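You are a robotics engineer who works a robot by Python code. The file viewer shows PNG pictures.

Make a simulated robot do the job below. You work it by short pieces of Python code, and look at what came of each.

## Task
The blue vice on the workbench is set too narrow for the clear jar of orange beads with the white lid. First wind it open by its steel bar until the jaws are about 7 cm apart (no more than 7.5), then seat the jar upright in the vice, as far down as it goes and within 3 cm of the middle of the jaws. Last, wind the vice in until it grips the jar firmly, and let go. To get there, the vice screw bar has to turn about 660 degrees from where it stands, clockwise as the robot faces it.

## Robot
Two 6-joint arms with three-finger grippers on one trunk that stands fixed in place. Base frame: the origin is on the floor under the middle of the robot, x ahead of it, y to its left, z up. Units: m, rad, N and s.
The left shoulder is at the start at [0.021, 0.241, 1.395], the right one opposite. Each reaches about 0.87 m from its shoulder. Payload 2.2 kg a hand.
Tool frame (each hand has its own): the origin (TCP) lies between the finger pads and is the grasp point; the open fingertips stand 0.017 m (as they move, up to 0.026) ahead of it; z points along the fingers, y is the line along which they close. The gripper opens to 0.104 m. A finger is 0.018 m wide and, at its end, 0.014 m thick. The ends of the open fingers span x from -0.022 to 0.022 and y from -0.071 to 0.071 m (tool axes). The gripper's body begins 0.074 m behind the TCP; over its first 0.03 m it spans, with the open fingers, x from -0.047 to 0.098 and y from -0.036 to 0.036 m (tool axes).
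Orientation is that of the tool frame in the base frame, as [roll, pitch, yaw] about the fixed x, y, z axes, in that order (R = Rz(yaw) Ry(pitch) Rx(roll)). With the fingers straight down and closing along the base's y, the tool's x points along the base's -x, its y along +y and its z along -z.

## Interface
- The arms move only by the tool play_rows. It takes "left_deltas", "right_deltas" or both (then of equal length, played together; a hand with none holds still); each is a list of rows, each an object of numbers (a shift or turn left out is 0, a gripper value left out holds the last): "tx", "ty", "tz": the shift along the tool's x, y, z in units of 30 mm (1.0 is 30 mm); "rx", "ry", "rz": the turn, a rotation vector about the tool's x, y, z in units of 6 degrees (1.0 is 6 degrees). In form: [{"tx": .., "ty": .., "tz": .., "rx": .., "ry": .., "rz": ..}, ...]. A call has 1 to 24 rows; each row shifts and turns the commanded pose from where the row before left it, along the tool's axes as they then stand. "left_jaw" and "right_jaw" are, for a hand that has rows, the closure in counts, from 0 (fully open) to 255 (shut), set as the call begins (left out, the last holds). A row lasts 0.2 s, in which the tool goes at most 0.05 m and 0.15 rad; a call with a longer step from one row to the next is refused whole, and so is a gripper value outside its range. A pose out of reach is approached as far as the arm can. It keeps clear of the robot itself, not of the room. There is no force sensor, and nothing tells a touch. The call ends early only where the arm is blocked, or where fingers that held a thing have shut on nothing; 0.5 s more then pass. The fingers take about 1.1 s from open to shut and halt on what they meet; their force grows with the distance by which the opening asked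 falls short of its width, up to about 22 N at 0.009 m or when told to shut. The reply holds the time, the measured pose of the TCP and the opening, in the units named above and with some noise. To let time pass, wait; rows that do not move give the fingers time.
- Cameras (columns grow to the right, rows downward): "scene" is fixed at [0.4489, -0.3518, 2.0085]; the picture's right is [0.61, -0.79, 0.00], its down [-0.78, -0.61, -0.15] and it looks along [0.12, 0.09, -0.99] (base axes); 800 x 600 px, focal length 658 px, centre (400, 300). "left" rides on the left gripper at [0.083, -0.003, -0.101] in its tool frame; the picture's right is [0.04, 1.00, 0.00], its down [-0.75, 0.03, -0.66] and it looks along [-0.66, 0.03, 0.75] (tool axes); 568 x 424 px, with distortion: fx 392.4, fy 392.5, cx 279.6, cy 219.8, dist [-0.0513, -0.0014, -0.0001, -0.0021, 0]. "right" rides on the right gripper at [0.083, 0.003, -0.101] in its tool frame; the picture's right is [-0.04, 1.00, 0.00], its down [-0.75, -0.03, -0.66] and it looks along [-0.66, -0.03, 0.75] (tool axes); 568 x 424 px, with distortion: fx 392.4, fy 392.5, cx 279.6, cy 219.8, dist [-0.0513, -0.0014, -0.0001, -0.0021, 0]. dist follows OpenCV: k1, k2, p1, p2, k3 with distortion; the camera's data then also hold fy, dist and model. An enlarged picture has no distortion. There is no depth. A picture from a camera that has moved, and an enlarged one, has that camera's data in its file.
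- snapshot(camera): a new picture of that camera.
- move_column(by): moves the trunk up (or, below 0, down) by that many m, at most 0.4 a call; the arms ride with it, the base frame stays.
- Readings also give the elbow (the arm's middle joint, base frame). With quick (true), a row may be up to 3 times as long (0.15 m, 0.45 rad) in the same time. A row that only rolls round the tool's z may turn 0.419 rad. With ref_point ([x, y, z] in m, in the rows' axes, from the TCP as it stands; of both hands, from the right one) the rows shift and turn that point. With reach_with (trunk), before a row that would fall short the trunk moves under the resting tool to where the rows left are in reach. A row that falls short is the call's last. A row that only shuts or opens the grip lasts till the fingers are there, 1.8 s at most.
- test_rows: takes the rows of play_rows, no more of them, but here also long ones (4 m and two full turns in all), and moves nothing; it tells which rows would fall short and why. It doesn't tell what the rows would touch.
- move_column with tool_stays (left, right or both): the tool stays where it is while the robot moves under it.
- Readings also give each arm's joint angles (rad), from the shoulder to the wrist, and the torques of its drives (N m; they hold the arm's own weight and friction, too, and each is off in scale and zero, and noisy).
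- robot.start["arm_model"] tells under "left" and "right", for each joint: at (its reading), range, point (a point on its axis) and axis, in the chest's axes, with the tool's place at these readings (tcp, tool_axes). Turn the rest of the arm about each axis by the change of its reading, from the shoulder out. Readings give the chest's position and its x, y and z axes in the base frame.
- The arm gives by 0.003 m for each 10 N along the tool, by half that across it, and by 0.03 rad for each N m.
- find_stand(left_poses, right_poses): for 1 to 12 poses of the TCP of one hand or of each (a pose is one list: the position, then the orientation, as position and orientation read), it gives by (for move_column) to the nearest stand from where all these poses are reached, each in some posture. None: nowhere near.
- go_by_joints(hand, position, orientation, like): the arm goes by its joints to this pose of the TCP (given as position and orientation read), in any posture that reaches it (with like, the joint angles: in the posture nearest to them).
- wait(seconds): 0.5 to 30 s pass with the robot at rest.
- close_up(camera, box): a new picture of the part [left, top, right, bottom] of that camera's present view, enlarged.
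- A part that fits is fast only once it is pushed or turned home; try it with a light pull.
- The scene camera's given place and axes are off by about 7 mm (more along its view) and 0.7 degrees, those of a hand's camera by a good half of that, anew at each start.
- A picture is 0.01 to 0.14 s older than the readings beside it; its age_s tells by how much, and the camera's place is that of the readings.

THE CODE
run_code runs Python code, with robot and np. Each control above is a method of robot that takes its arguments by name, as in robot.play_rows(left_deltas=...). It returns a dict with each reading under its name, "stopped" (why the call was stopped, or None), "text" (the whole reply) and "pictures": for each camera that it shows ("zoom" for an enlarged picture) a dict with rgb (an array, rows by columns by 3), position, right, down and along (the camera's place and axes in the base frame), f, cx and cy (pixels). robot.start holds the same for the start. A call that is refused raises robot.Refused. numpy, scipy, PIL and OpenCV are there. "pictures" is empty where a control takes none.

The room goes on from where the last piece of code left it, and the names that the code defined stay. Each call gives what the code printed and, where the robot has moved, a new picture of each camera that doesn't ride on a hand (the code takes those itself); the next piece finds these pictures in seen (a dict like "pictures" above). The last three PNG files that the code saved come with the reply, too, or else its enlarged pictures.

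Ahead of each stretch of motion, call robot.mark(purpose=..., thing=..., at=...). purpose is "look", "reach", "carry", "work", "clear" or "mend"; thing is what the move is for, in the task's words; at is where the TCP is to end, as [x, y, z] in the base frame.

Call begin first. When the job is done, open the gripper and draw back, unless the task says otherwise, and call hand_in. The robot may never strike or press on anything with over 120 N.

Request:
begin()

```text
The code runs in /workdir/runs/start0.
time_s: 0.0
left_position: [0.614, 0.2398, 1.1012]
left_orientation: [3.141, -0.001, -3.14]
left_width: 0.104
left_joint angles: [0.925, 0.0, 0.0, 1.079, 0.0, -1.998, 0.0]
left_joint torques: [22.6, -1.39, 1.24, 7.18, -0.03, 0.01, 0.29]
left_elbow: [0.314, 0.2405, 1.2088]
right_position: [0.3108, -0.3758, 1.1702]
right_orientation: [3.141, 0.0, -3.141]
right_width: 0.1039
right_joint angles: [-0.255, 2.009, 0.0, 2.323, 1.71, -1.084, 0.775]
right_joint torques: [11.83, 16.43, 0.21, 0.19, 0.12, 0.19, -0.21]
right_elbow: [0.0886, -0.551, 1.5278]
trunk travel left (down, up): [-0.586, 0.155]
chest position: [0.0024, -0.0004, 1.3938]
chest axes: [[1.0, 0.0, -0.006], [0.0, 1.0, 0.0001], [0.006, -0.0001, 1.0]]
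at 0 s; pictures: scene
```

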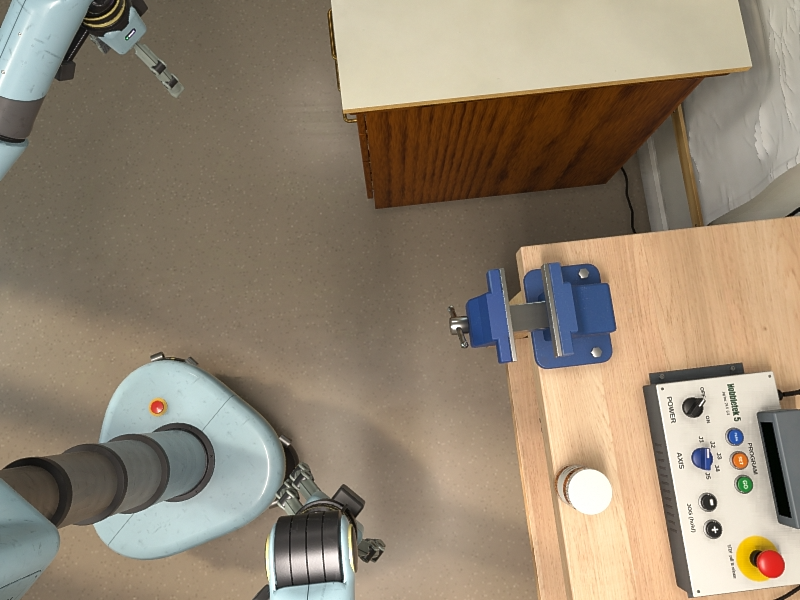

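```python
import json
s=robot.start
for k,v in s.items():
    if k not in('pictures','text'): print(k,v)
print({k:v for k,v in s['pictures']['scene'].items() if k!='rgb'})
from PIL import Image
def save(p,n): Image.fromarray(np.asarray(p['rgb']).astype('uint8')).save(n)
z=robot.close_up(camera='scene',box=[430,240,630,390]); save(z['pictures']['zoom'],'z1.png'); Z1=z['pictures']['zoom']
print({k:v for k,v in Z1.items() if k!='rgb'},Z1['rgb'].shape)
z=robot.close_up(camera='scene',box=[520,440,653,540]); save(z['pictures']['zoom'],'z2.png'); Z2=z['pictures']['zoom']
z=robot.snapshot(camera='right'); save(z['pictures']['right'],'r0.png'); R0=z['pictures']['right']
print({k:v for k,v in R0.items() if k!='rgb'})
```

```text
stopped None
time_s 0.0
left_position [0.614, 0.2398, 1.1012]
left_orientation [3.141, -0.001, -3.14]
left_width 0.104
left_joint angles [0.925, 0.0, 0.0, 1.079, 0.0, -1.998, 0.0]
left_joint torques [22.6, -1.39, 1.24, 7.18, -0.03, 0.01, 0.29]
left_elbow [0.314, 0.2405, 1.2088]
right_position [0.3108, -0.3758, 1.1702]
right_orientation [3.141, 0.0, -3.141]
right_width 0.1039
right_joint angles [-0.255, 2.009, 0.0, 2.323, 1.71, -1.084, 0.775]
right_joint torques [11.83, 16.43, 0.21, 0.19, 0.12, 0.19, -0.21]
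right_elbow [0.0886, -0.551, 1.5278]
trunk travel left (down, up) [-0.586, 0.155]
chest position [0.0024, -0.0004, 1.3938]
chest axes [[1.0, 0.0, -0.006], [0.0, 1.0, 0.0001], [0.006, -0.0001, 1.0]]
arm_model {'left': {'at': [0.92502, 0.0, 0.0, 1.07861, 0.0, -1.99788, 0.0], 'range': [[-1.15192, 2.96706], [-0.40143, 2.56563], [0.0, 0.0], [0.03491, 2.51327], [-2.86234, 2.86234], [-2.00713, 2.00713], [-3.00197, 3.00197]], 'point': [[0.0195, 0.1704, 0.0002], [0.0195, 0.2413, 0.0002], [0.1017, 0.2413, -0.0617], [0.3119, 0.2414, -0.1819], [0.4167, 0.2414, -0.167], [0.6122, 0.2414, -0.0765], [0.6126, 0.2414, -0.1315]], 'axis': [[0.0, -1.0, 0.0001], [0.6015, 0.0001, 0.7989], [0.0, 0.0, 0.0], [0.0001, -1.0, 0.0001], [-0.9076, -0.0001, -0.4198], [0.0, -1.0, 0.0001], [-0.0061, 0.0001, 1.0]], 'slides': [False, False, False, False, False, False, False], 'tcp': [0.6135, 0.2413, -0.2887], 'tool_axes': [[-1.0, -0.0001, -0.0061], [-0.0001, 1.0, -0.0001], [0.0061, -0.0001, -1.0]]}, 'right': {'at': [-0.25447, 2.00835, 0.0, 2.32268, 1.71095, -1.08385, 0.7751], 'range': [[-1.15192, 2.96706], [-0.40143, 2.56563], [0.0, 0.0], [0.03491, 2.51327], [-2.86234, 2.86234], [-2.00713, 2.00713], [-3.00197, 3.00197]], 'point': [[0.0195, -0.1701, 0.0003], [0.0195, -0.241, 0.0003], [0.0304, -0.3343, 0.0425], [0.0854, -0.5519, 0.1334], [0.1722, -0.5093, 0.0903], [0.3089, -0.376, -0.0096], [0.3092, -0.376, -0.0646]], 'axis': [[0.0, -1.0, 0.0001], [-0.9679, 0.0, 0.2513], [0.0, 0.0, 0.0], [0.2277, 0.4238, 0.8767], [0.6343, 0.6186, -0.4637], [0.6998, -0.7144, 0.0042], [0.0063, 0.0004, -1.0]], 'slides': [False, False, False, False, False, False, False], 'tcp': [0.3102, -0.376, -0.2218], 'tool_axes': [[-1.0, 0.0, -0.0063], [0.0, 1.0, 0.0004], [0.0063, 0.0004, -1.0]]}}
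{'position': array([ 0.4489, -0.3518,  2.0085]), 'right': array([ 0.6128, -0.7903,  0.    ]), 'down': array([-0.7811, -0.6056, -0.1523]), 'along': array([ 0.1203,  0.0933, -0.9883]), 'f': 657.6, 'cx': 400.0, 'cy': 300.0, 'age_s': 0.13}
{'position': array([ 0.4489, -0.3518,  2.0085]), 'right': array([ 0.6128, -0.7903,  0.    ]), 'down': array([-0.7811, -0.6056, -0.1523]), 'along': array([ 0.1203,  0.0933, -0.9883]), 'f': 2630.3, 'cx': -120.0, 'cy': 240.0, 'age_s': 0.13} (600, 800, 3)
{'position': array([ 0.2283, -0.3732,  1.271 ]), 'right': array([4.010e-02, 9.992e-01, 3.000e-04]), 'down': array([ 0.7534, -0.0305,  0.6569]), 'along': array([ 0.6564, -0.0261, -0.754 ]), 'f': 392.4, 'cx': 279.6, 'cy': 219.8, 'fy': 392.5, 'dist': array([-0.0513, -0.0014, -0.0001, -0.0021,  0.    ]), 'model': 'radial', 'age_s': 0.122}
at 0 s; pictures: z1.png, z2.png, r0.png
```

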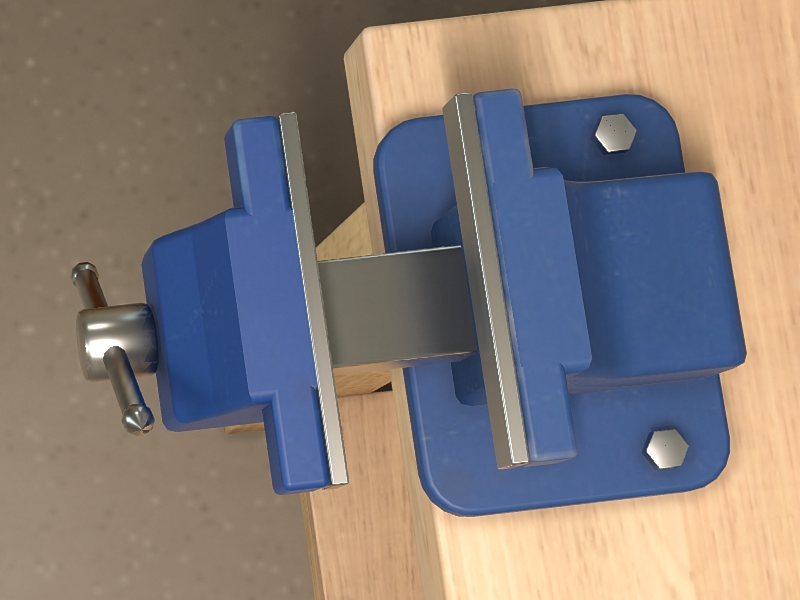

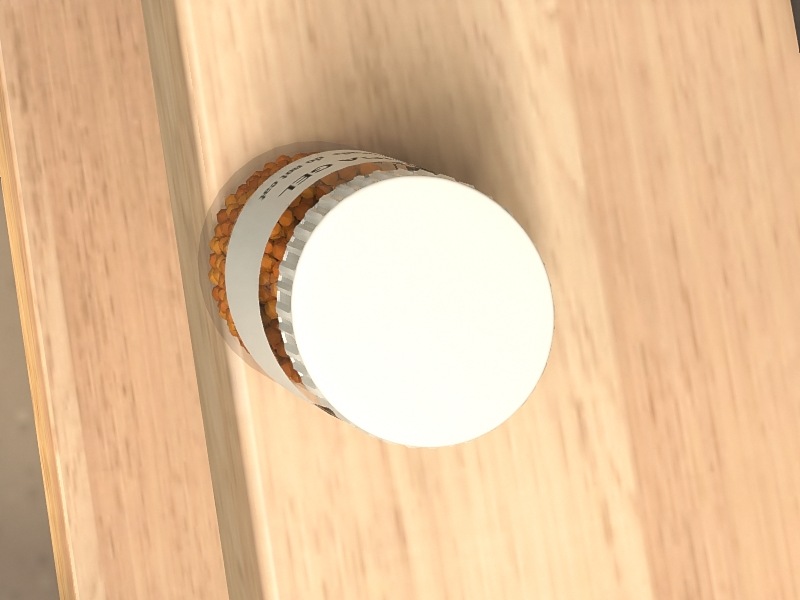

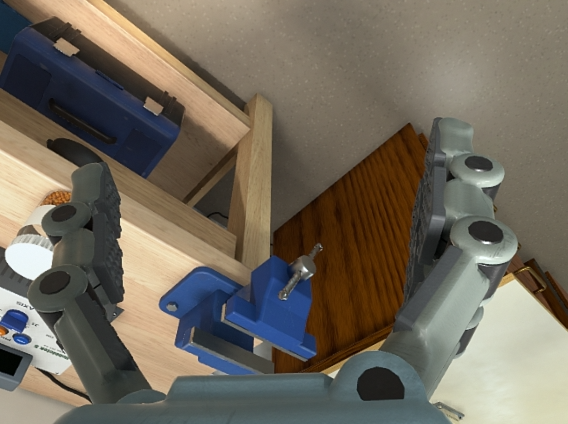

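```python
z=robot.close_up(camera='right',box=[150,230,350,380]); save(z['pictures']['zoom'],'z3.png'); Z3=z['pictures']['zoom']
print({k:v for k,v in Z3.items() if k!='rgb'},Z3['rgb'].shape)
z=robot.close_up(camera='right',box=[0,170,160,290]); save(z['pictures']['zoom'],'z4.png'); Z4=z['pictures']['zoom']
z=robot.snapshot(camera='left'); save(z['pictures']['left'],'l0.png'); L0=z['pictures']['left']
print({k:v for k,v in L0.items() if k!='rgb'})
```

```text
{'position': array([ 0.2283, -0.3732,  1.271 ]), 'right': array([4.010e-02, 9.992e-01, 3.000e-04]), 'down': array([ 0.7534, -0.0305,  0.6569]), 'along': array([ 0.6564, -0.0261, -0.754 ]), 'f': 1086.9, 'cx': 366.6, 'cy': -28.4, 'age_s': 0.122} (421, 568, 3)
{'position': array([0.5309, 0.2395, 1.204 ]), 'right': array([-4.010e-02,  9.992e-01,  4.000e-04]), 'down': array([0.7546, 0.03  , 0.6556]), 'along': array([ 0.6549,  0.0266, -0.7552]), 'f': 392.4, 'cx': 279.6, 'cy': 219.8, 'fy': 392.5, 'dist': array([-0.0513, -0.0014, -0.0001, -0.0021,  0.    ]), 'model': 'radial', 'age_s': 0.105}
at 0 s; pictures: z3.png, z4.png, l0.png
```

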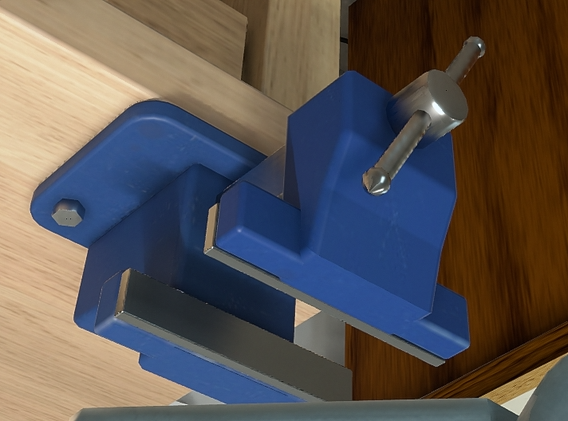

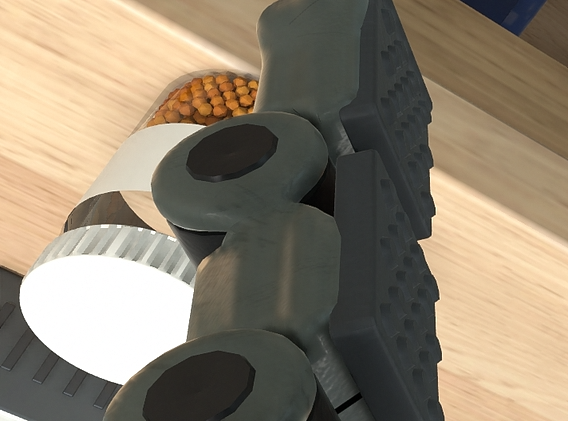

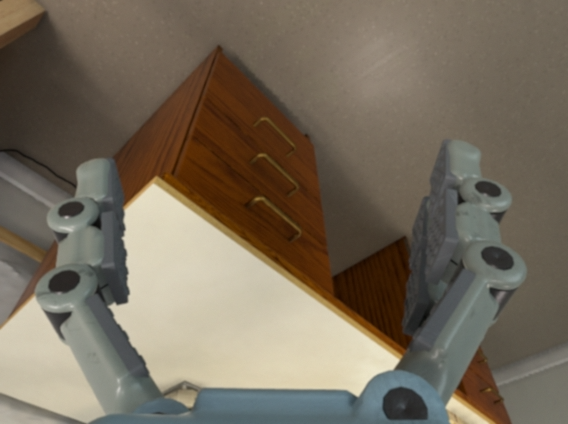

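```python
import cv2
from scipy.spatial.transform import Rotation as Rot
np.set_printoptions(precision=4,suppress=True,linewidth=150)
def ray(p,u,v):
    if 'dist' in p and p.get('dist') is not None:
        K=np.array([[p['f'],0,p['cx']],[0,p.get('fy',p['f']),p['cy']],[0,0,1]])
        x,y=cv2.undistortPoints(np.array([[[u,v]]],float),K,np.array(p['dist'],float))[0,0]
    else:
        x=(u-p['cx'])/p['f'];y=(v-p['cy'])/p['f']
    d=np.array(p['along'])+x*np.array(p['right'])+y*np.array(p['down'])
    return np.array(p['position']),d/np.linalg.norm(d)
def tri(*obs):
    A=np.zeros((3,3));b=np.zeros(3);rs=[]
    for p,u,v in obs:
        o,d=ray(p,u,v);M=np.eye(3)-np.outer(d,d);A+=M;b+=M@o;rs.append((o,d))
    X=np.linalg.solve(A,b)
    return X,[round(float(np.linalg.norm(np.cross(X-o,d))),4) for o,d in rs]
def atz(p,u,v,z):
    o,d=ray(p,u,v);return o+d*(z-o[2])/d[2]
def proj(p,X):
    d=np.array(X)-p['position'];x=d@p['right']/(d@p['along']);y=d@p['down']/(d@p['along'])
    if 'dist' in p and p.get('dist') is not None:
        k1,k2,p1,p2,k3=p['dist'];r2=x*x+y*y;f=1+k1*r2+k2*r2*r2
        x,y=x*f+2*p1*x*y+p2*(r2+2*x*x),y*f+p1*(r2+2*y*y)+2*p2*x*y
    return np.array([p['cx']+p['f']*x,p['cy']+p['f']*y])
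for n,a,b in [('barU',(138,419),(377,181)),('barL',(84,272),(474,46)),('hubface',(83,345),(447,95)),('mj in',(347,483),(204,252)),('mj out',(333,484),(213,248)),('fj in',(512,463),(124,312)),('fj out',(527,461),(115,316)),('mj2 in',(296,113),(436,367)),('bolt',(667,448),(67,214))]:
    print(n,*tri((Z1,*a),(Z3,*b)))
print('lid',*tri((Z2,423,311),(Z4,125,325)))
```

```text
barU [ 0.5777 -0.3803  0.9976] [0.0027, 0.0027]
barL [ 0.6315 -0.3283  0.8691] [0.0049, 0.0049]
hubface [ 0.5964 -0.3471  0.935 ] [0.0041, 0.0041]
mj in [ 0.6051 -0.4547  1.0102] [0.0003, 0.0003]
mj out [ 0.6015 -0.4505  1.0109] [0.0002, 0.0002]
fj in [ 0.6501 -0.4981  1.0091] [0.0014, 0.0014]
fj out [ 0.6543 -0.5027  1.0084] [0.001, 0.001]
mj2 in [ 0.7097 -0.3569  1.0052] [0.0026, 0.0026]
bolt [ 0.7159 -0.5602  0.9066] [0.0021, 0.0021]
lid [ 0.5211 -0.654   0.9906] [0.0062, 0.0062]
at 0 s; pictures: none, as the robot has not moved
```

```python
from scipy.optimize import least_squares
AM=robot.start['arm_model']['right']
def fk(q,cp,cA,full=False):
    R=np.eye(3);t=np.zeros(3);pts=[]
    for i in range(7):
        a=np.array(AM['axis'][i]);p=np.array(AM['point'][i])
        pts.append(R@p+t)
        if np.linalg.norm(a)<.5: continue
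        Ri=Rot.from_rotvec(a/np.linalg.norm(a)*(q[i]-AM['at'][i])).as_matrix()
        t=t+R@(p-Ri@p);R=R@Ri
    C=np.array(cA).T
    P=cp+C@(R@np.array(AM['tcp'])+t);Rt=C@R@np.array(AM['tool_axes']).T
    if full: return P,Rt,[cp+C@x for x in pts]
    return P,Rt
idx=[0,1,3,4,5,6]
lo=np.array(AM['range'])[idx,0];hi=np.array(AM['range'])[idx,1]
def ik(P,Rt,q0,cp,cA):
    def f(x):
        q=np.zeros(7);q[idx]=x;p,r=fk(q,cp,cA)
        return np.r_[p-P,0.3*Rot.from_matrix(r@Rt.T).as_rotvec()]
    r=least_squares(f,np.clip(np.array(q0)[idx],lo+1e-4,hi-1e-4),bounds=(lo,hi))
    q=np.zeros(7);q[idx]=r.x
    return q,np.linalg.norm(r.fun)
def allik(P,Rt,cp,cA,n=25):
    out=[];rng=np.random.default_rng(0)
    for _ in range(n):
        q0=np.zeros(7);q0[idx]=rng.uniform(lo,hi);q,e=ik(P,Rt,q0,cp,cA)
        if e<1e-3 and not any(np.abs(q-o).max()<.05 for o in out): out.append(q)
    return out
cp0=np.array(s['chest position']);cA0=s['chest axes'];q0=np.array(s['right_joint angles'])
print(fk(q0,cp0,cA0))
ax=np.array([0.690,-0.724,0]);up=np.array([0,0,1.]);rt=np.cross(ax,up)
hub=np.array([0.604,-0.354,0.934])
def Rfrom(z,x):
    z=z/np.linalg.norm(z);x=x-z*(x@z);x/=np.linalg.norm(x);return np.c_[x,np.cross(z,x),z]
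for dz in(0,-.1,-.2):
    print('dz',dz)
    for q in allik(hub-0.02*ax,Rfrom(ax,-up),cp0+[0,0,dz],cA0): print(' crank',q,fk(q,cp0+[0,0,dz],cA0,True)[2][3])
    for x in(rt,-rt):
      for q in allik(np.array([.521,-.654,.98]),Rfrom(-up,x),cp0+[0,0,dz],cA0): print(' jar',x,q)
      for q in allik(np.array([.677,-.425,1.11]),Rfrom(-up,x),cp0+[0,0,dz],cA0): print(' abovevice',x,q)
      for q in allik(np.array([.677,-.425,1.04]),Rfrom(-up,x),cp0+[0,0,dz],cA0): print(' vice',x,q)
```

```text
(array([ 0.3112, -0.3765,  1.17  ]), array([[-1.    , -0.001 ,  0.0001],
       [-0.001 ,  1.    , -0.0008],
       [-0.0001, -0.0008, -1.    ]]))
dz 0
 crank [ 0.3393 -0.0966  0.      0.8488 -1.9716 -0.9377  2.0558] [ 0.1625 -0.2082  1.0811]
 crank [ 0.3389 -0.0966  0.      0.8494  1.1704  0.9375 -1.0862] [ 0.1624 -0.2082  1.0811]
dz -0.1
 crank [ 0.2311 -0.1239  0.      1.3291  1.437   0.8392 -1.5514] [ 0.1276 -0.1989  0.9688]
 crank [ 0.2313 -0.124   0.      1.3288 -1.7048 -0.8392  1.5905] [ 0.1277 -0.1989  0.9688]
 jar [-0.724 -0.69   0.   ] [ 1.0735  0.7036  0.      0.4857 -2.8232  1.6549  1.7686]
 jar [-0.724 -0.69   0.   ] [ 1.0748  0.7034  0.      0.4835  0.3173 -1.6538 -1.3736]
 jar [ 0.724  0.69  -0.   ] [ 1.0752  0.7034  0.      0.4831 -2.8243  1.6537 -1.3737]
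 jar [ 0.724  0.69  -0.   ] [ 1.0765  0.7032  0.      0.4809  0.3162 -1.6527  1.7674]
dz -0.2
 crank [ 0.2445 -0.1561  0.      1.624   1.6841  0.841  -1.9665] [ 0.1316 -0.188   0.8717]
 crank [ 0.2447 -0.1561  0.      1.6238 -1.4577 -0.841   1.1752] [ 0.1317 -0.188   0.8718]
 jar [-0.724 -0.69   0.   ] [ 1.1751  0.7316  0.      0.6313 -2.8623  1.8829  1.7778]
 jar [-0.724 -0.69   0.   ] [ 1.1856  0.7289  0.      0.6156  0.2693 -1.8774 -1.3684]
 jar [ 0.724  0.69  -0.   ] [ 1.1867  0.7287  0.      0.6138  0.2684 -1.8766  1.7727]
at 0 s; pictures: none, as the robot has not moved
```

```python
def Rhd(head,dl):
    h=np.array([np.cos(np.radians(head)),np.sin(np.radians(head)),0]);d=np.radians(dl)
    return Rfrom(h*np.cos(d)-up*np.sin(d),up*np.cos(d)+h*np.sin(d))
for dz in(-.05,-.1):
    cp=cp0+[0,0,dz];print('dz',dz)
    for n,P,R in [('pre',hub-0.12*ax,Rhd(-46.4,0)),('low',hub-0.02*ax-.05*up,Rhd(-46.4,0)),('left',hub-0.02*ax-.05*rt,Rhd(-46.4,0)),('prejar',np.array([.46,-.59,1.0]),Rhd(-46.4,35)),('jar',np.array([.521,-.654,.96]),Rhd(-46.4,35)),('above',np.array([.677,-.425,1.10]),Rhd(-46.4,35)),('vice',np.array([.677,-.425,1.025]),Rhd(-46.4,35))]:
        for q in allik(P,R,cp,cA0,12): print(' ',n,q,fk(q,cp,cA0,True)[2][3])
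def cu(cam,box,n=None):
    p=robot.close_up(camera=cam,box=[int(b) for b in box])['pictures']['zoom']
    if n: save(p,n)
    return p
S1=cu('scene',[440,262,580,367],'s1.png')
H1=cu('right',[255,235,349,305],'h1.png')
H2=cu('right',[0,185,100,285],'h2.png')
```

```text
dz -0.05
  pre [ 0.0566 -0.2907  0.      1.3374 -2.0076 -0.8895 -1.3477] [ 0.069  -0.143   1.0171]
  pre [ 0.0563 -0.2907  0.      1.3377  1.1342  0.8894  1.7937] [ 0.0689 -0.143   1.0171]
  low [ 0.3391 -0.0965  0.      0.8491 -1.9712 -0.9379 -1.0861] [ 0.1624 -0.2082  1.0311]
  low [ 0.3387 -0.0965  0.      0.8497  1.1707  0.9378  2.0551] [ 0.1623 -0.2082  1.0311]
  left [ 0.4118 -0.1599  0.      0.8966 -1.9193 -0.9388 -1.2458] [ 0.1837 -0.1867  1.0447]
  left [ 0.4114 -0.16    0.      0.8972  1.2226  0.9387  1.8954] [ 0.1836 -0.1867  1.0446]
  prejar [-0.1205  0.8901  0.      1.8451  0.0148 -1.1602 -1.9485] [ 0.0248 -0.5081  1.1258]
  jar [ 0.1484  0.741   0.      1.4071 -0.0004 -0.9092 -2.1873] [ 0.088  -0.473   1.0976]
  above [0.6982 0.1319 0.     1.359  2.6198 1.3176 0.698 ] [ 0.2625 -0.2865  1.1015]
  above [ 0.6985  0.1319  0.      1.3585 -0.5219 -1.3174 -2.4435] [ 0.2626 -0.2865  1.1016]
  vice [0.628  0.1218 0.     1.2372 2.5748 1.1594 0.813 ] [ 0.2452 -0.283   1.0849]
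  vice [ 0.6283  0.1218  0.      1.2368 -0.567  -1.1593 -2.3285] [ 0.2453 -0.283   1.0849]
dz -0.1
  pre [ 0.0263 -0.3351  0.      1.5228 -1.9288 -0.8259 -1.5372] [ 0.059  -0.1285  0.9705]
  pre [ 0.0261 -0.3351  0.      1.5231  1.213   0.8259  1.6042] [ 0.0589 -0.1285  0.9705]
  low [ 0.2639 -0.1096  0.      1.1255 -1.836  -0.8724 -1.3288] [ 0.1384 -0.2038  0.9719]
  low [ 0.2636 -0.1095  0.      1.1259  1.3059  0.8723  1.8125] [ 0.1383 -0.2038  0.9718]
  left [ 0.3601 -0.1792  0.      1.1346 -1.8008 -0.8878 -1.4735] [ 0.1676 -0.1801  0.9878]
  left [ 0.3598 -0.1792  0.      1.135   1.3411  0.8877  1.6678] [ 0.1675 -0.1801  0.9877]
  prejar [-0.1195  1.0387  0.      1.9359  0.1361 -1.2476 -1.8921] [ 0.0303 -0.5371  1.1174]
  prejar [-0.8612  2.1027  0.      1.9361 -2.8362  0.9805  2.4178] [ 0.1742 -0.5372  1.3835]
  jar [ 0.1479  0.8271  0.      1.5201  0.0882 -1.022  -2.1921] [ 0.0849 -0.494   1.0682]
  above [0.7658 0.1364 0.     1.4066 2.6361 1.4126 0.6318] [ 0.2782 -0.288   1.0685]
  above [ 0.7661  0.1365  0.      1.4061 -0.5056 -1.4125 -2.5097] [ 0.2783 -0.288   1.0685]
  vice [0.6703 0.1289 0.     1.3255 2.6079 1.2668 0.7338] [ 0.2558 -0.2854  1.0448]
  vice [ 0.6706  0.1289  0.      1.325  -0.5339 -1.2667 -2.4077] [ 0.2558 -0.2855  1.0448]
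at 0 s; pictures: s1.png, h1.png, h2.png
```

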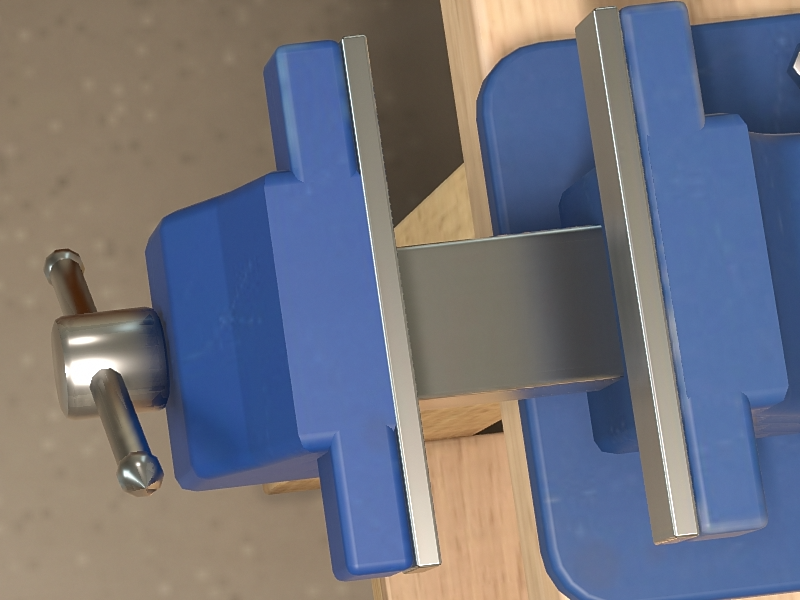

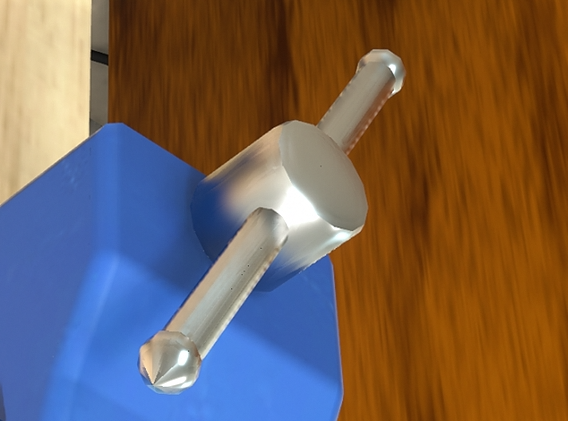

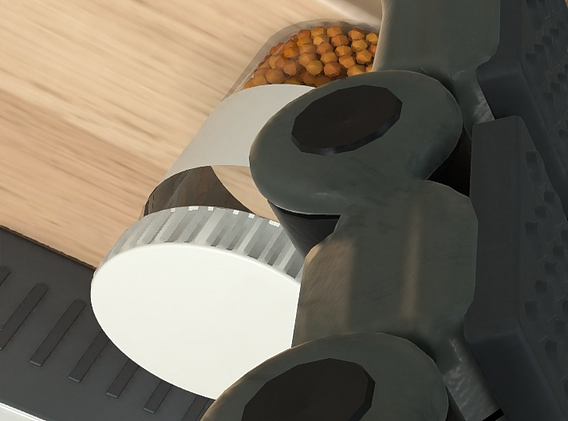

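```python
from scipy.spatial.transform import Slerp
def pose(r): return np.array(r['right_position']),Rot.from_euler('xyz',r['right_orientation']).as_matrix()
def mkrows(poses,P,R):
    rows=[]
    for p,r in poses:
        t=R.T@(p-P)/0.03;w=np.degrees(Rot.from_matrix(R.T@r).as_rotvec())/6
        rows.append(dict(zip(['tx','ty','tz','rx','ry','rz'],[float(x) for x in np.r_[t,w]])))
        P,R=p,r
    return rows
def bez(ctrl,t):
    c=[np.array(x,float) for x in ctrl]
    while len(c)>1: c=[a*(1-t)+b*t for a,b in zip(c[:-1],c[1:])]
    return c[0]
def slerp(Ra,Rb,t): return Slerp([0,1],Rot.from_matrix([Ra,Rb]))(np.clip(t,0,1)).as_matrix()
# vice direction from the scene picture
for z in(1.0,1.01):
    a=atz(S1,366,36,z);b=atz(S1,440,564,z);c=atz(S1,595,9,z);d=atz(S1,675,536,z)
    for e in(a-b,c-d): print(np.degrees(np.arctan2(e[1],e[0]))-90,np.linalg.norm(e))
    print((c-a)@ax,(d-b)@ax)
def cpos(phi,r=0.05): return r*(np.cos(np.radians(phi))*up+np.sin(np.radians(phi))*rt)
Ps,Rs=pose(s);Ps=Ps-[0,0,.08];cp=cp0-[0,0,.08]
Rc=Rhd(-46.4,0);Pe=hub-0.075*ax+cpos(140)
q=q0.copy();N=20
def campred(P,R):
    return dict(position=P+R@[.083,.003,-.101],right=R@[-.04,1,0],down=R@[-.753,-.03,-.657],along=R@[-.656,-.026,.754],f=392.4,cx=279.6,cy=219.8)
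for i in range(1,N+1):
    t=i/N;P=bez([Ps,(Ps+Pe)/2+[-.02,.02,.02],Pe],t);R=slerp(Rs,Rc,t)
    q,e=ik(P,R,q,cp,cA0);c=campred(P,R)
    print(i,P,q[idx].round(2),round(e,4),fk(q,cp,cA0,True)[2][3].round(2),proj(c,hub).round(),proj(c,[.68,-.428,1.01]).round(),proj(c,[.521,-.654,.95]).round())
```

```text
-45.743600460733084 0.1450411075730223
-45.63152510233068 0.14512481385070045
0.06335841392991419 0.06364323490310117
-45.74360046073313 0.1436029210824618
-45.6315251023307 0.14368579735242884
0.06273016986516539 0.06301216663435451
1 [ 0.3198 -0.3712  1.0824] [-0.42  2.34  2.3   1.81 -0.84  0.73] 0.0 [ 0.15 -0.49  1.52] [295. 335.] [216. 432.] [-17. 265.]
2 [ 0.329  -0.3668  1.0743] [-0.53  2.57  2.28  1.87 -0.72  0.68] 0.0002 [ 0.19 -0.43  1.55] [278. 347.] [183. 438.] [-32. 234.]
3 [ 0.3384 -0.3626  1.0661] [-0.56  2.57  2.27  1.79 -0.74  0.67] 0.0227 [ 0.2  -0.43  1.54] [259. 356.] [148. 439.] [-42. 198.]
4 [ 0.348  -0.3586  1.0577] [-0.59  2.57  2.27  1.69 -0.76  0.66] 0.0447 [ 0.21 -0.43  1.54] [239. 363.] [113. 434.] [-47. 160.]
5 [ 0.3578 -0.3548  1.0491] [-0.62  2.57  2.28  1.58 -0.79  0.65] 0.066 [ 0.21 -0.43  1.53] [218. 365.] [ 76. 424.] [-46. 120.]
6 [ 0.3679 -0.3512  1.0402] [-0.65  2.57  2.28  1.46 -0.83  0.66] 0.0865 [ 0.22 -0.43  1.52] [196. 364.] [ 41. 407.] [-37.  78.]
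7 [ 0.3781 -0.3478  1.0312] [-0.69  2.57  2.29  1.34 -0.86  0.66] 0.1059 [ 0.23 -0.43  1.52] [174. 359.] [  7. 383.] [-22.  37.]
8 [ 0.3885 -0.3446  1.022 ] [-0.73  2.57  2.3   1.22 -0.91  0.66] 0.1242 [ 0.24 -0.43  1.51] [153. 351.] [-23. 353.] [ 1. -3.]
9 [ 0.3991 -0.3416  1.0126] [-0.77  2.57  2.3   1.09 -0.97  0.66] 0.1411 [ 0.25 -0.43  1.5 ] [134. 338.] [-49. 316.] [ 30. -40.]
10 [ 0.4099 -0.3388  1.0029] [-0.82  2.57  2.31  0.96 -1.04  0.65] 0.1564 [ 0.25 -0.43  1.49] [116. 321.] [-69. 273.] [ 66. -73.]
11 [ 0.4209 -0.3362  0.9931] [-0.88  2.57  2.31  0.84 -1.12  0.63] 0.1701 [ 0.26 -0.43  1.47] [102. 300.] [-83. 226.] [ 107. -102.]
12 [ 0.4321 -0.3338  0.9831] [-0.94  2.57  2.3   0.71 -1.2   0.59] 0.1821 [ 0.27 -0.43  1.46] [ 91. 276.] [-88. 175.] [ 153. -126.]
13 [ 0.4435 -0.3316  0.9729] [-1.    2.57  2.29  0.6  -1.29  0.54] 0.1921 [ 0.28 -0.43  1.44] [ 84. 249.] [-84. 121.] [ 204. -144.]
14 [ 0.4551 -0.3297  0.9624] [-1.07  2.57  2.27  0.49 -1.37  0.48] 0.2002 [ 0.29 -0.43  1.42] [ 82. 219.] [-71.  66.] [ 258. -155.]
15 [ 0.4669 -0.3279  0.9518] [-1.13  2.57  2.24  0.38 -1.45  0.4 ] 0.2064 [ 0.3  -0.43  1.41] [ 85. 187.] [-49.  12.] [ 315. -160.]
16 [ 0.4789 -0.3263  0.941 ] [-1.15  2.57  2.22  0.31 -1.49  0.3 ] 0.2113 [ 0.3  -0.43  1.4 ] [ 95. 154.] [-17. -40.] [ 373. -159.]
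17 [ 0.4912 -0.3249  0.93  ] [-1.15  2.57  2.2   0.24 -1.5   0.18] 0.2161 [ 0.3  -0.43  1.4 ] [111. 121.] [ 25. -88.] [ 434. -150.]
18 [ 0.5036 -0.3237  0.9187] [-1.15  2.57  2.18  0.17 -1.5   0.06] 0.2207 [ 0.3  -0.43  1.4 ] [133.  88.] [  75. -132.] [ 496. -135.]
19 [ 0.5162 -0.3227  0.9073] [-1.15  2.57  2.16  0.1  -1.49 -0.06] 0.2253 [ 0.3  -0.43  1.4 ] [162.  56.] [ 132. -170.] [ 559. -113.]
20 [ 0.529  -0.3219  0.8957] [-1.15  2.57  2.14  0.03 -1.47 -0.17] 0.2298 [ 0.3  -0.43  1.4 ] [199.  25.] [ 197. -202.] [623. -84.]
at 0 s; pictures: none, as the robot has not moved
```

```python
HEAD=-45.7
ax=np.array([np.cos(np.radians(HEAD)),np.sin(np.radians(HEAD)),0]);rt=np.cross(ax,up);Rc=Rhd(HEAD,0)
P1=hub-0.115*ax+0.01*rt+0.105*up
q1,e=ik(P1,Rc,[.1,-.2,0,1.6,-1.8,-.8,-1.5],cp,cA0);print(P1,q1,e)
for t in np.linspace(0,1,11):
    P,R,pts=fk(q0+(q1-q0)*t,cp,cA0,True);print(round(t,1),P,R[:,2],pts[3])
def rpy(R): return [float(x) for x in Rot.from_matrix(R).as_euler('xyz')]
print(rpy(Rc))
q=q1
for ph in range(0,360,45):
    q,e=ik(hub-0.025*ax+cpos(ph),Rc,q,cp,cA0);print(ph,q,round(e,4),fk(q,cp,cA0,True)[2][3])
print(robot.find_stand(right_poses=[[float(x) for x in hub-0.02*ax+cpos(ph)]+rpy(Rhd(HEAD,1)) for ph in range(0,360,45)]+[[float(x) for x in P1]+rpy(Rhd(HEAD,1))]+[[.521,-.654,.96]+rpy(Rhd(HEAD,35))]+[[.677,-.425,1.1]+rpy(Rhd(HEAD,35))])['text'])
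```

```text
[ 0.5165 -0.2787  1.039 ] [ 0.0086 -0.3933  0.      1.8066 -1.7234 -0.7337 -1.9033] 1.02769020138576e-07
0.0 [ 0.3112 -0.3765  1.09  ] [ 0.0001 -0.0008 -1.    ] [ 0.0887 -0.5522  1.4468]
0.1 [ 0.3728 -0.397   1.0734] [ 0.2791  0.0165 -0.9602] [ 0.0671 -0.5779  1.3725]
0.2 [ 0.4262 -0.4177  1.0637] [ 0.5235 -0.002  -0.852 ] [ 0.0486 -0.5843  1.2934]
0.3 [ 0.4672 -0.438   1.057 ] [ 0.7091 -0.0656 -0.7021] [ 0.0345 -0.571   1.2143]
0.4 [ 0.4943 -0.4547  1.0494] [ 0.8246 -0.1688 -0.54  ] [ 0.0254 -0.5387  1.1399]
0.5 [ 0.5086 -0.4628  1.039 ] [ 0.8723 -0.2949 -0.3901] [ 0.0215 -0.4894  1.0748]
0.6 [ 0.5134 -0.4577  1.0266] [ 0.8658 -0.4239 -0.2659] [ 0.0225 -0.4259  1.0229]
0.7 [ 0.513  -0.4362  1.0157] [ 0.8253 -0.5384 -0.1703] [ 0.0275 -0.3517  0.9876]
0.8 [ 0.5115 -0.3976  1.0109] [ 0.7725 -0.6273 -0.0991] [ 0.0352 -0.2712  0.9709]
0.9 [ 0.5122 -0.3439  1.0173] [ 0.7259 -0.6864 -0.0447] [ 0.0443 -0.189   0.9741]
1.0 [ 0.5165 -0.2787  1.039 ] [ 0.6984 -0.7157  0.    ] [ 0.0532 -0.1098  0.9971]
solution.py:74: UserWarning: Gimbal lock detected. Setting third angle to zero since it is not possible to uniquely determine all angles.
[2.3439771854283844, -1.5707963267948966, 0.0]
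0 [ 0.2085 -0.1393  0.      1.4518 -1.6279 -0.8176 -1.6873] 0.0 [ 0.1201 -0.1937  0.9872]
45 [ 0.1311 -0.0826  0.      1.5122 -1.5885 -0.8047 -1.6638] 0.0 [ 0.0948 -0.213   0.9784]
90 [ 0.1076 -0.0531  0.      1.4316 -1.6594 -0.8057 -1.5194] 0.0 [ 0.087  -0.2231  0.9761]
135 [ 0.1629 -0.0686  0.      1.2482 -1.7914 -0.8322 -1.3472] 0.0 [ 0.1055 -0.2178  0.9805]
180 [ 0.2677 -0.1087  0.      1.054  -1.8936 -0.8803 -1.2415] 0.0 [ 0.1396 -0.2041  0.9923]
225 [ 0.35   -0.1503  0.      0.9751 -1.913  -0.9086 -1.2578] 0.0 [ 0.165  -0.1899  1.0048]
270 [ 0.3541 -0.1779  0.      1.0788 -1.8511 -0.8898 -1.3947] 0.0 [ 0.1658 -0.1806  1.0068]
315 [ 0.2948 -0.1773  0.      1.279  -1.7393 -0.8484 -1.573 ] 0.0 [ 0.1474 -0.1808  0.9988]
by: None
at 0 s; pictures: scene
```

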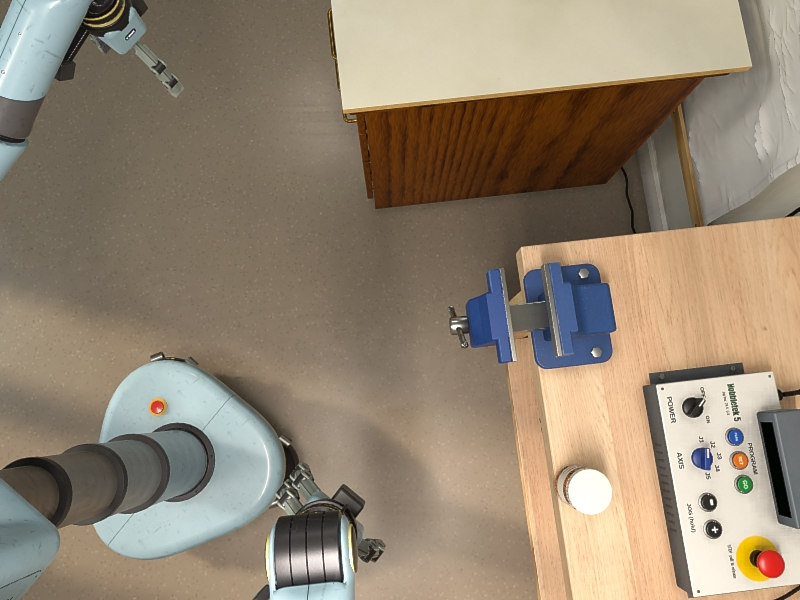

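```python
import warnings;warnings.filterwarnings('ignore')
def fs(ps): return robot.find_stand(right_poses=[[float(x) for x in P]+rpy(R) for P,R in ps])['text'].split('\n')[0]
for ph in range(0,360,45): print(ph,fs([(hub-0.02*ax+cpos(ph),Rc)]))
print('all',fs([(hub-0.02*ax+cpos(ph),Rc) for ph in range(0,360,30)]))
print('all back',fs([(hub-0.05*ax+cpos(ph),Rc) for ph in range(0,360,30)]))
print('P1',fs([(P1,Rc)]))
for h in(-40,-35,-30): print(h,fs([(hub-0.11*ax+0.04*rt+0.1*up,Rhd(h,5))]))
print(fs([([.521,-.654,.96],Rhd(HEAD,35))]),fs([([.677,-.425,1.1],Rhd(HEAD,35))]))
```

```text
0 by: -0.1
45 by: -0.1
90 by: -0.1
135 by: -0.2
180 by: -0.2
225 by: -0.1
270 by: None
315 by: 0.0
all by: None
all back by: None
P1 by: None
-40 by: None
-35 by: 0.1
-30 by: 0.0
by: -0.1 by: -0.2
at 0 s; pictures: scene
```

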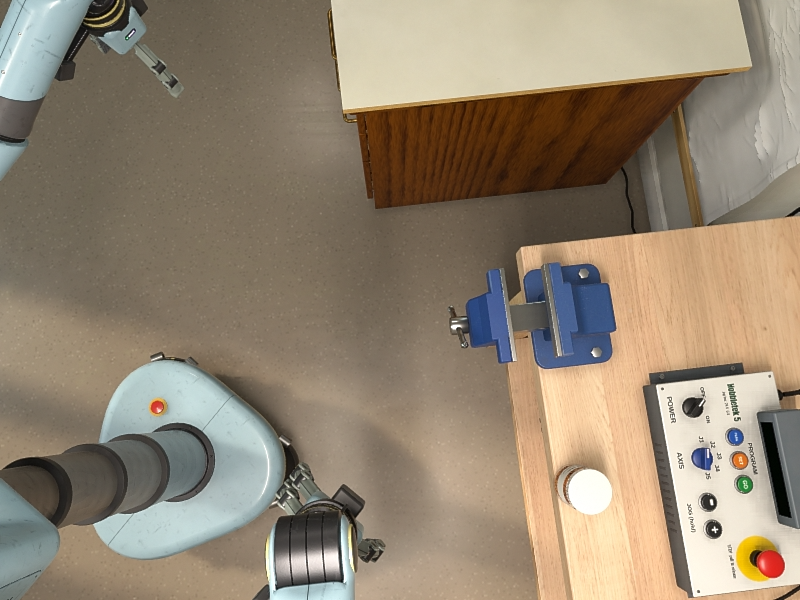

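```python
for h in(-40,-36,-32,-28):
    print(h,[fs([(hub-0.025*ax+cpos(ph),Rhd(h,0))])[4:] for ph in range(0,360,45)],'all',fs([(hub-0.025*ax+cpos(ph),Rhd(h,0)) for ph in range(0,360,30)]))
for dl in(25,35,45):
  for h in(-45,-30,-15):
    print(dl,h,fs([([.521,-.654,.96],Rhd(h,dl))]),fs([([.677,-.425,1.1],Rhd(h,dl))]),fs([([.677,-.425,1.025],Rhd(h,dl))]))
P,R=pose(s)
for pp in [(hub-0.025*ax+cpos(270),Rc),(np.array([.677,-.425,1.1]),Rhd(HEAD,35)),(np.array([.521,-.654,.96]),Rhd(HEAD,35))]:
    print(robot.test_rows(right_deltas=mkrows([pp],P,R))['text'])
```

```text
-40 ['-0.1', '-0.1', '-0.1', '-0.2', '-0.2', '-0.1', 'None', '0.0'] all by: None
-36 ['-0.1', '-0.1', '-0.1', '-0.2', '-0.2', '-0.2', '-0.1', '-0.1'] all by: -0.1
-32 ['-0.1', '-0.1', '-0.1', '-0.1', '-0.2', '-0.2', '-0.5', '-0.1'] all by: -0.5
-28 ['-0.1', '-0.1', '-0.1', '-0.1', '-0.2', '-0.2', '-0.2', '-0.1'] all by: -0.2
25 -45 by: -0.1 by: -0.1 by: -0.2
25 -30 by: -0.1 by: -0.1 by: -0.1
25 -15 by: -0.1 by: 0.0 by: -0.1
35 -45 by: -0.1 by: -0.2 by: -0.2
35 -30 by: -0.1 by: -0.1 by: -0.1
35 -15 by: -0.1 by: 0.0 by: -0.1
45 -45 by: -0.1 by: -0.2 by: -0.3
45 -30 by: -0.1 by: -0.1 by: -0.2
45 -15 by: -0.2 by: -0.1 by: -0.2
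right hand would fall short: row 1 (row 1: joint 2 at its end (1 is at the shoulder); short by 0.362 m and 2.356 rad; another posture of the arm reaches the last pose; with reach_with the robot looks for a place from which the rows are in reach)
right hand would fall short: row 1 (row 1: joint 2 at its end (1 is at the shoulder); short by 0.32 m and 2.077 rad; another posture of the arm reaches the last pose; with reach_with the robot looks for a place from which the rows are in reach)
right hand would fall short: row 1 (row 1: joint 1 at its end (1 is at the shoulder); short by 0.123 m and 0.733 rad; another posture of the arm reaches the last pose; with reach_with the robot looks for a place from which the rows are in reach)
at 0 s; pictures: scene
```

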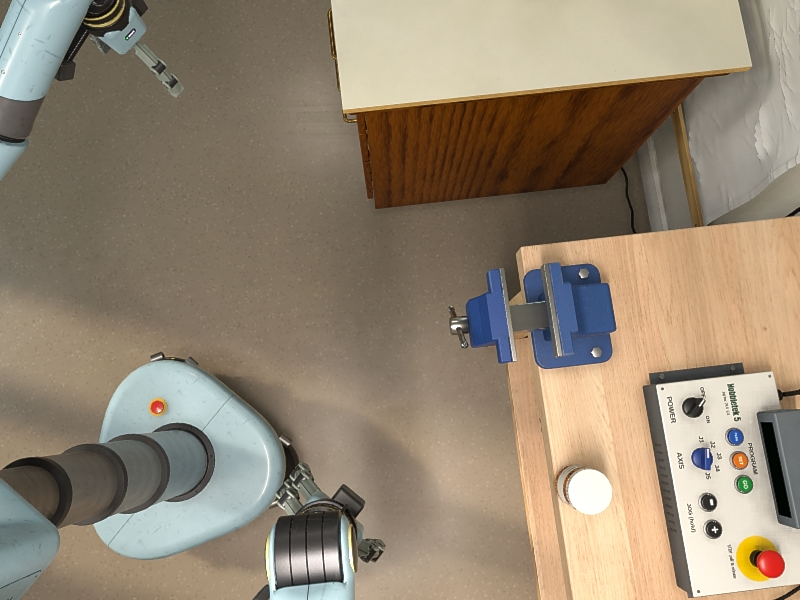

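```python
P1=hub-0.13*ax+0.05*rt+0.205*up;R1=Rhd(-30,10)
q1,e=ik(P1,R1,[.1,-.2,0,1.6,-1.8,-.8,-1.5],cp0,cA0);print(P1,q1,e)
zmin=9
for t in np.linspace(0,1,11):
    P,R,pts=fk(q0+(q1-q0)*t,cp0,cA0,True)
    zm=min((P+R@np.array(c))[2] for c in [(x,y,.026) for x in(-.022,.022) for y in(-.071,.071)]+[(.11,0,-.1),(-.05,0,-.08)]);zmin=min(zm,zmin)
    print(round(t,1),P,round(zm,3),pts[3])
assert zmin>1.03 and e<1e-3
L=lambda v:[float(x) for x in v]
def show(r):
    print(r['stopped'],r['time_s'],r['right_position'],r['right_orientation'],r['right_width'],r['right_joint angles'],r['right_joint torques'],r['chest position'])
robot.mark(purpose='reach',thing="the vice's steel bar",at=L(hub-0.02*ax+cpos(-25)))
r=robot.go_by_joints(hand='right',position=L(P1),orientation=rpy(R1),like=L(q1));print(r['text'])
rA=robot.snapshot(camera='right');A0=rA['pictures']['right'];save(A0,'a0.png')
```

```text
[ 0.4774 -0.2959  1.139 ] [-0.1461 -0.2791  0.      2.2009 -0.8392 -0.7104 -2.6607] 4.743392575921167e-10
0.0 [ 0.3112 -0.3765  1.17  ] 1.144 [ 0.0887 -0.5522  1.5268]
0.1 [ 0.3486 -0.3734  1.147 ] 1.117 [ 0.0689 -0.5771  1.4555]
0.2 [ 0.3848 -0.3667  1.1307] 1.087 [ 0.0498 -0.5845  1.3802]
0.3 [ 0.4176 -0.359   1.1211] 1.062 [ 0.0324 -0.5741  1.3049]
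0.4 [ 0.4452 -0.3517  1.117 ] 1.045 [ 0.0176 -0.5463  1.2335]
0.5 [ 0.4663 -0.3453  1.1166] 1.041 [ 0.006  -0.5026  1.1698]
0.6 [ 0.4803 -0.3393  1.1185] 1.04 [-0.0019 -0.4452  1.1172]
0.7 [ 0.4874 -0.3326  1.1215] 1.045 [-0.006  -0.3773  1.0786]
0.8 [ 0.4883 -0.3238  1.1254] 1.059 [-0.0065 -0.3023  1.056 ]
0.9 [ 0.4844 -0.3117  1.1309] 1.082 [-0.0036 -0.2241  1.0508]
1.0 [ 0.4774 -0.2959  1.139 ] 1.104 [ 0.002  -0.1468  1.0632]
Traceback (most recent call last):
  File "code10", line 13, in <module>
    r=robot.go_by_joints(hand='right',position=L(P1),orientation=rpy(R1),like=L(q1));print(r['text'])
Refused: it found no way there; nothing moved
at 0 s; pictures: scene
```

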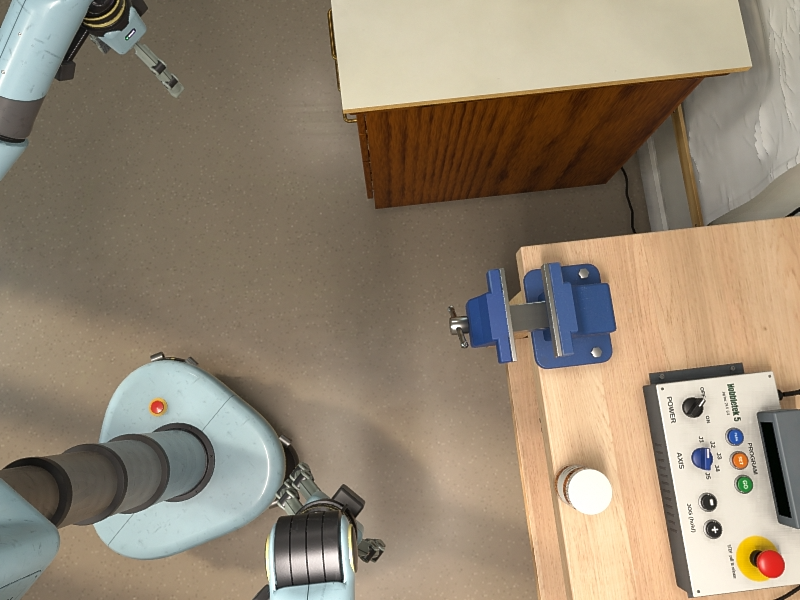

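```python
P1=np.array([.505,-.355,1.145]);R1=Rhd(-30,5)
q1,e=ik(P1,R1,[.1,-.2,0,1.6,-1.8,-.8,-1.5],cp0,cA0);print(P1,q1,e)
zmin=9
for t in np.linspace(0,1,11):
    P,R,pts=fk(q0+(q1-q0)*t,cp0,cA0,True)
    zm=min((P+R@np.array(c))[2] for c in [(x,y,.026) for x in(-.022,.022) for y in(-.071,.071)]+[(.11,0,-.1),(-.05,0,-.08)]);zmin=min(zm,zmin)
    print(round(t,1),P,round(zm,3),pts[3])
assert zmin>1.03 and e<1e-3
r=robot.go_by_joints(hand='right',position=L(P1),orientation=rpy(R1),like=L(q1));print(r['text'])
rA=robot.snapshot(camera='right');A0=rA['pictures']['right'];save(A0,'a0.png')
```

```text
[ 0.505 -0.355  1.145] [-0.0746  0.0389  0.      2.1129 -0.804  -0.7619 -2.4024] 6.047473099335233e-12
0.0 [ 0.3112 -0.3765  1.17  ] 1.144 [ 0.0887 -0.5522  1.5268]
0.1 [ 0.3525 -0.3817  1.1534] 1.121 [ 0.071  -0.5747  1.4662]
0.2 [ 0.3919 -0.3848  1.1425] 1.097 [ 0.0548 -0.5843  1.4019]
0.3 [ 0.4272 -0.3872  1.1366] 1.076 [ 0.0409 -0.5806  1.3365]
0.4 [ 0.4569 -0.3894  1.1344] 1.063 [ 0.0297 -0.5638  1.2727]
0.5 [ 0.48   -0.3913  1.1345] 1.06 [ 0.0215 -0.5345  1.2129]
0.6 [ 0.496  -0.3919  1.1356] 1.057 [ 0.0166 -0.4939  1.1596]
0.7 [ 0.5054 -0.3898  1.1368] 1.061 [ 0.0148 -0.4435  1.115 ]
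0.8 [ 0.5091 -0.3836  1.1382] 1.073 [ 0.0159 -0.3853  1.081 ]
0.9 [ 0.5085 -0.3721  1.1405] 1.093 [ 0.0194 -0.3215  1.0589]
1.0 [ 0.505 -0.355  1.145] 1.102 [ 0.0247 -0.2547  1.0497]
Traceback (most recent call last):
  File "code11", line 9, in <module>
    r=robot.go_by_joints(hand='right',position=L(P1),orientation=rpy(R1),like=L(q1));print(r['text'])
Refused: it found no way there; nothing moved
at 0 s; pictures: scene
```

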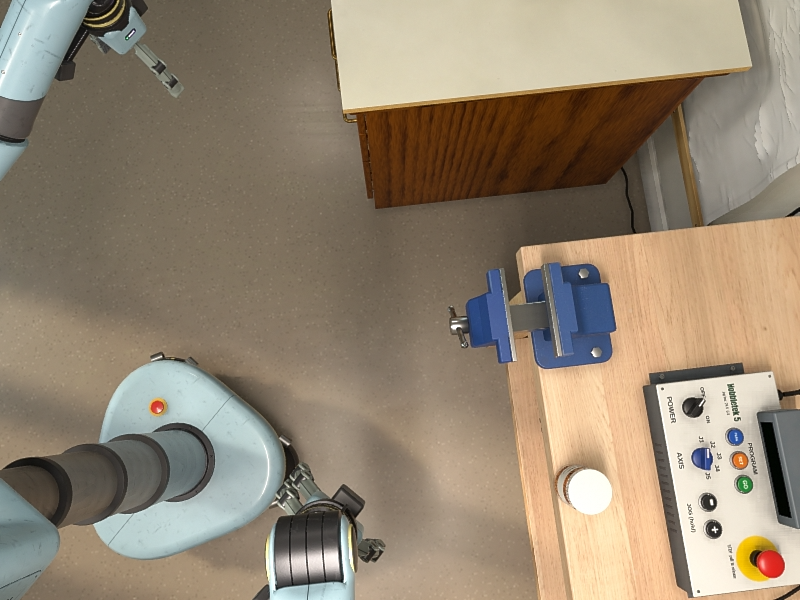

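```python
P,R=pose(s)
print(robot.test_rows(right_deltas=mkrows([(P1,R1)],P,R))['text'])
print(fs([(P1,R1)]))
path=[fk(q0+(q1-q0)*t,cp0,cA0) for t in np.linspace(0,1,25)[1:]]
print(robot.test_rows(right_deltas=mkrows(path,P,R))['text'])
print([round(np.linalg.norm([w['rx'],w['ry'],w['rz']])*6,1) for w in mkrows(path,P,R)])
for q in allik(P1,R1,cp0,cA0): print(q)
import inspect
try: print(inspect.signature(robot.go_by_joints), robot.go_by_joints.__doc__)
except Exception as e: print(e)
```

```text
right hand would fall short: row 1 (row 1: joint 2 at its end (1 is at the shoulder); short by 0.174 m and 2.426 rad; another posture of the arm reaches the last pose; with reach_with the robot looks for a place from which the rows are in reach)
by: 0.0
every row is in reach
[np.float64(10.0), np.float64(9.8), np.float64(9.5), np.float64(9.3), np.float64(9.1), np.float64(8.9), np.float64(8.7), np.float64(8.5), np.float64(8.4), np.float64(8.2), np.float64(8.1), np.float64(8.0), np.float64(7.9), np.float64(7.8), np.float64(7.8), np.float64(7.8), np.float64(7.8), np.float64(7.8), np.float64(7.9), np.float64(7.9), np.float64(8.0), np.float64(8.1), np.float64(8.2), np.float64(8.3)]
[-0.0746  0.0389  0.      2.1129 -0.804  -0.7619 -2.4024]
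[-0.0748  0.039   0.      2.1129  2.3377  0.7618  0.7392]
(**given) None
at 0 s; pictures: scene
```

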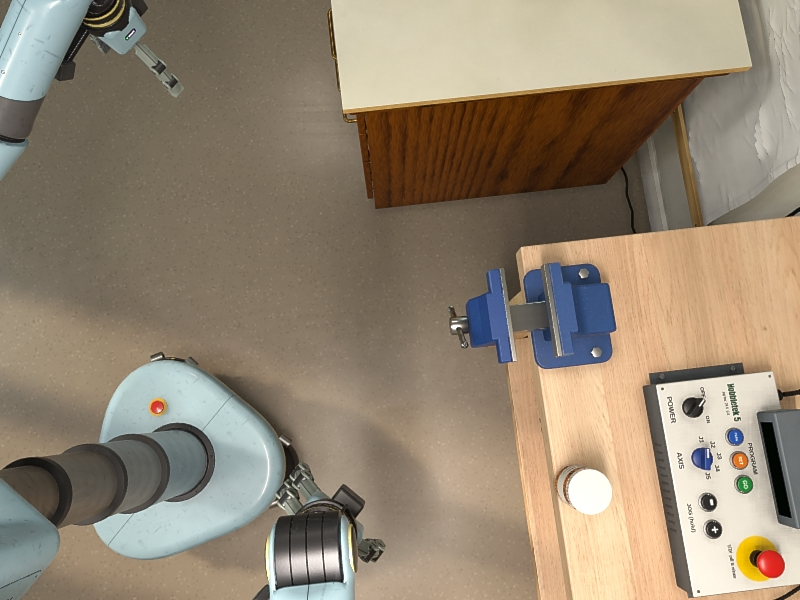

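```python
ts=np.linspace(0,1,241);pp=[fk(q0+(q1-q0)*t,cp0,cA0) for t in ts]
cum=np.r_[0,np.cumsum([Rot.from_matrix(a[1].T@b[1]).magnitude() for a,b in zip(pp[:-1],pp[1:])])]
tt=np.interp(np.linspace(0,cum[-1],25)[1:],cum,ts)
path=[fk(q0+(q1-q0)*t,cp0,cA0) for t in tt]
P,R=pose(s);rows=mkrows(path,P,R)
print(max(np.radians(np.linalg.norm([w['rx'],w['ry'],w['rz']])*6) for w in rows))
t=robot.test_rows(right_deltas=rows)['text'];print(t);assert 'every row' in t
r=robot.play_rows(right_deltas=rows);print(r['text']);print(list(r['pictures']))
CP,CR=path[-1]
rA=robot.snapshot(camera='right');A0=rA['pictures']['right'];save(A0,'a0.png')
```

```text
0.14695879235237602
right hand would fall short: row 19, 20, 21, 22, 23, 24 (row 19: joint 2 at its end (1 is at the shoulder); short by 0.005 m and 0.122 rad; another posture of the arm reaches the last pose; with reach_with the robot looks for a place from which the rows are in reach)
Traceback (most recent call last):
  File "code13", line 7, in <module>
    t=robot.test_rows(right_deltas=rows)['text'];print(t);assert 'every row' in t
                                                                 ^^^^^^^^^^^^^^^^
AssertionError
at 0 s; pictures: scene
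```

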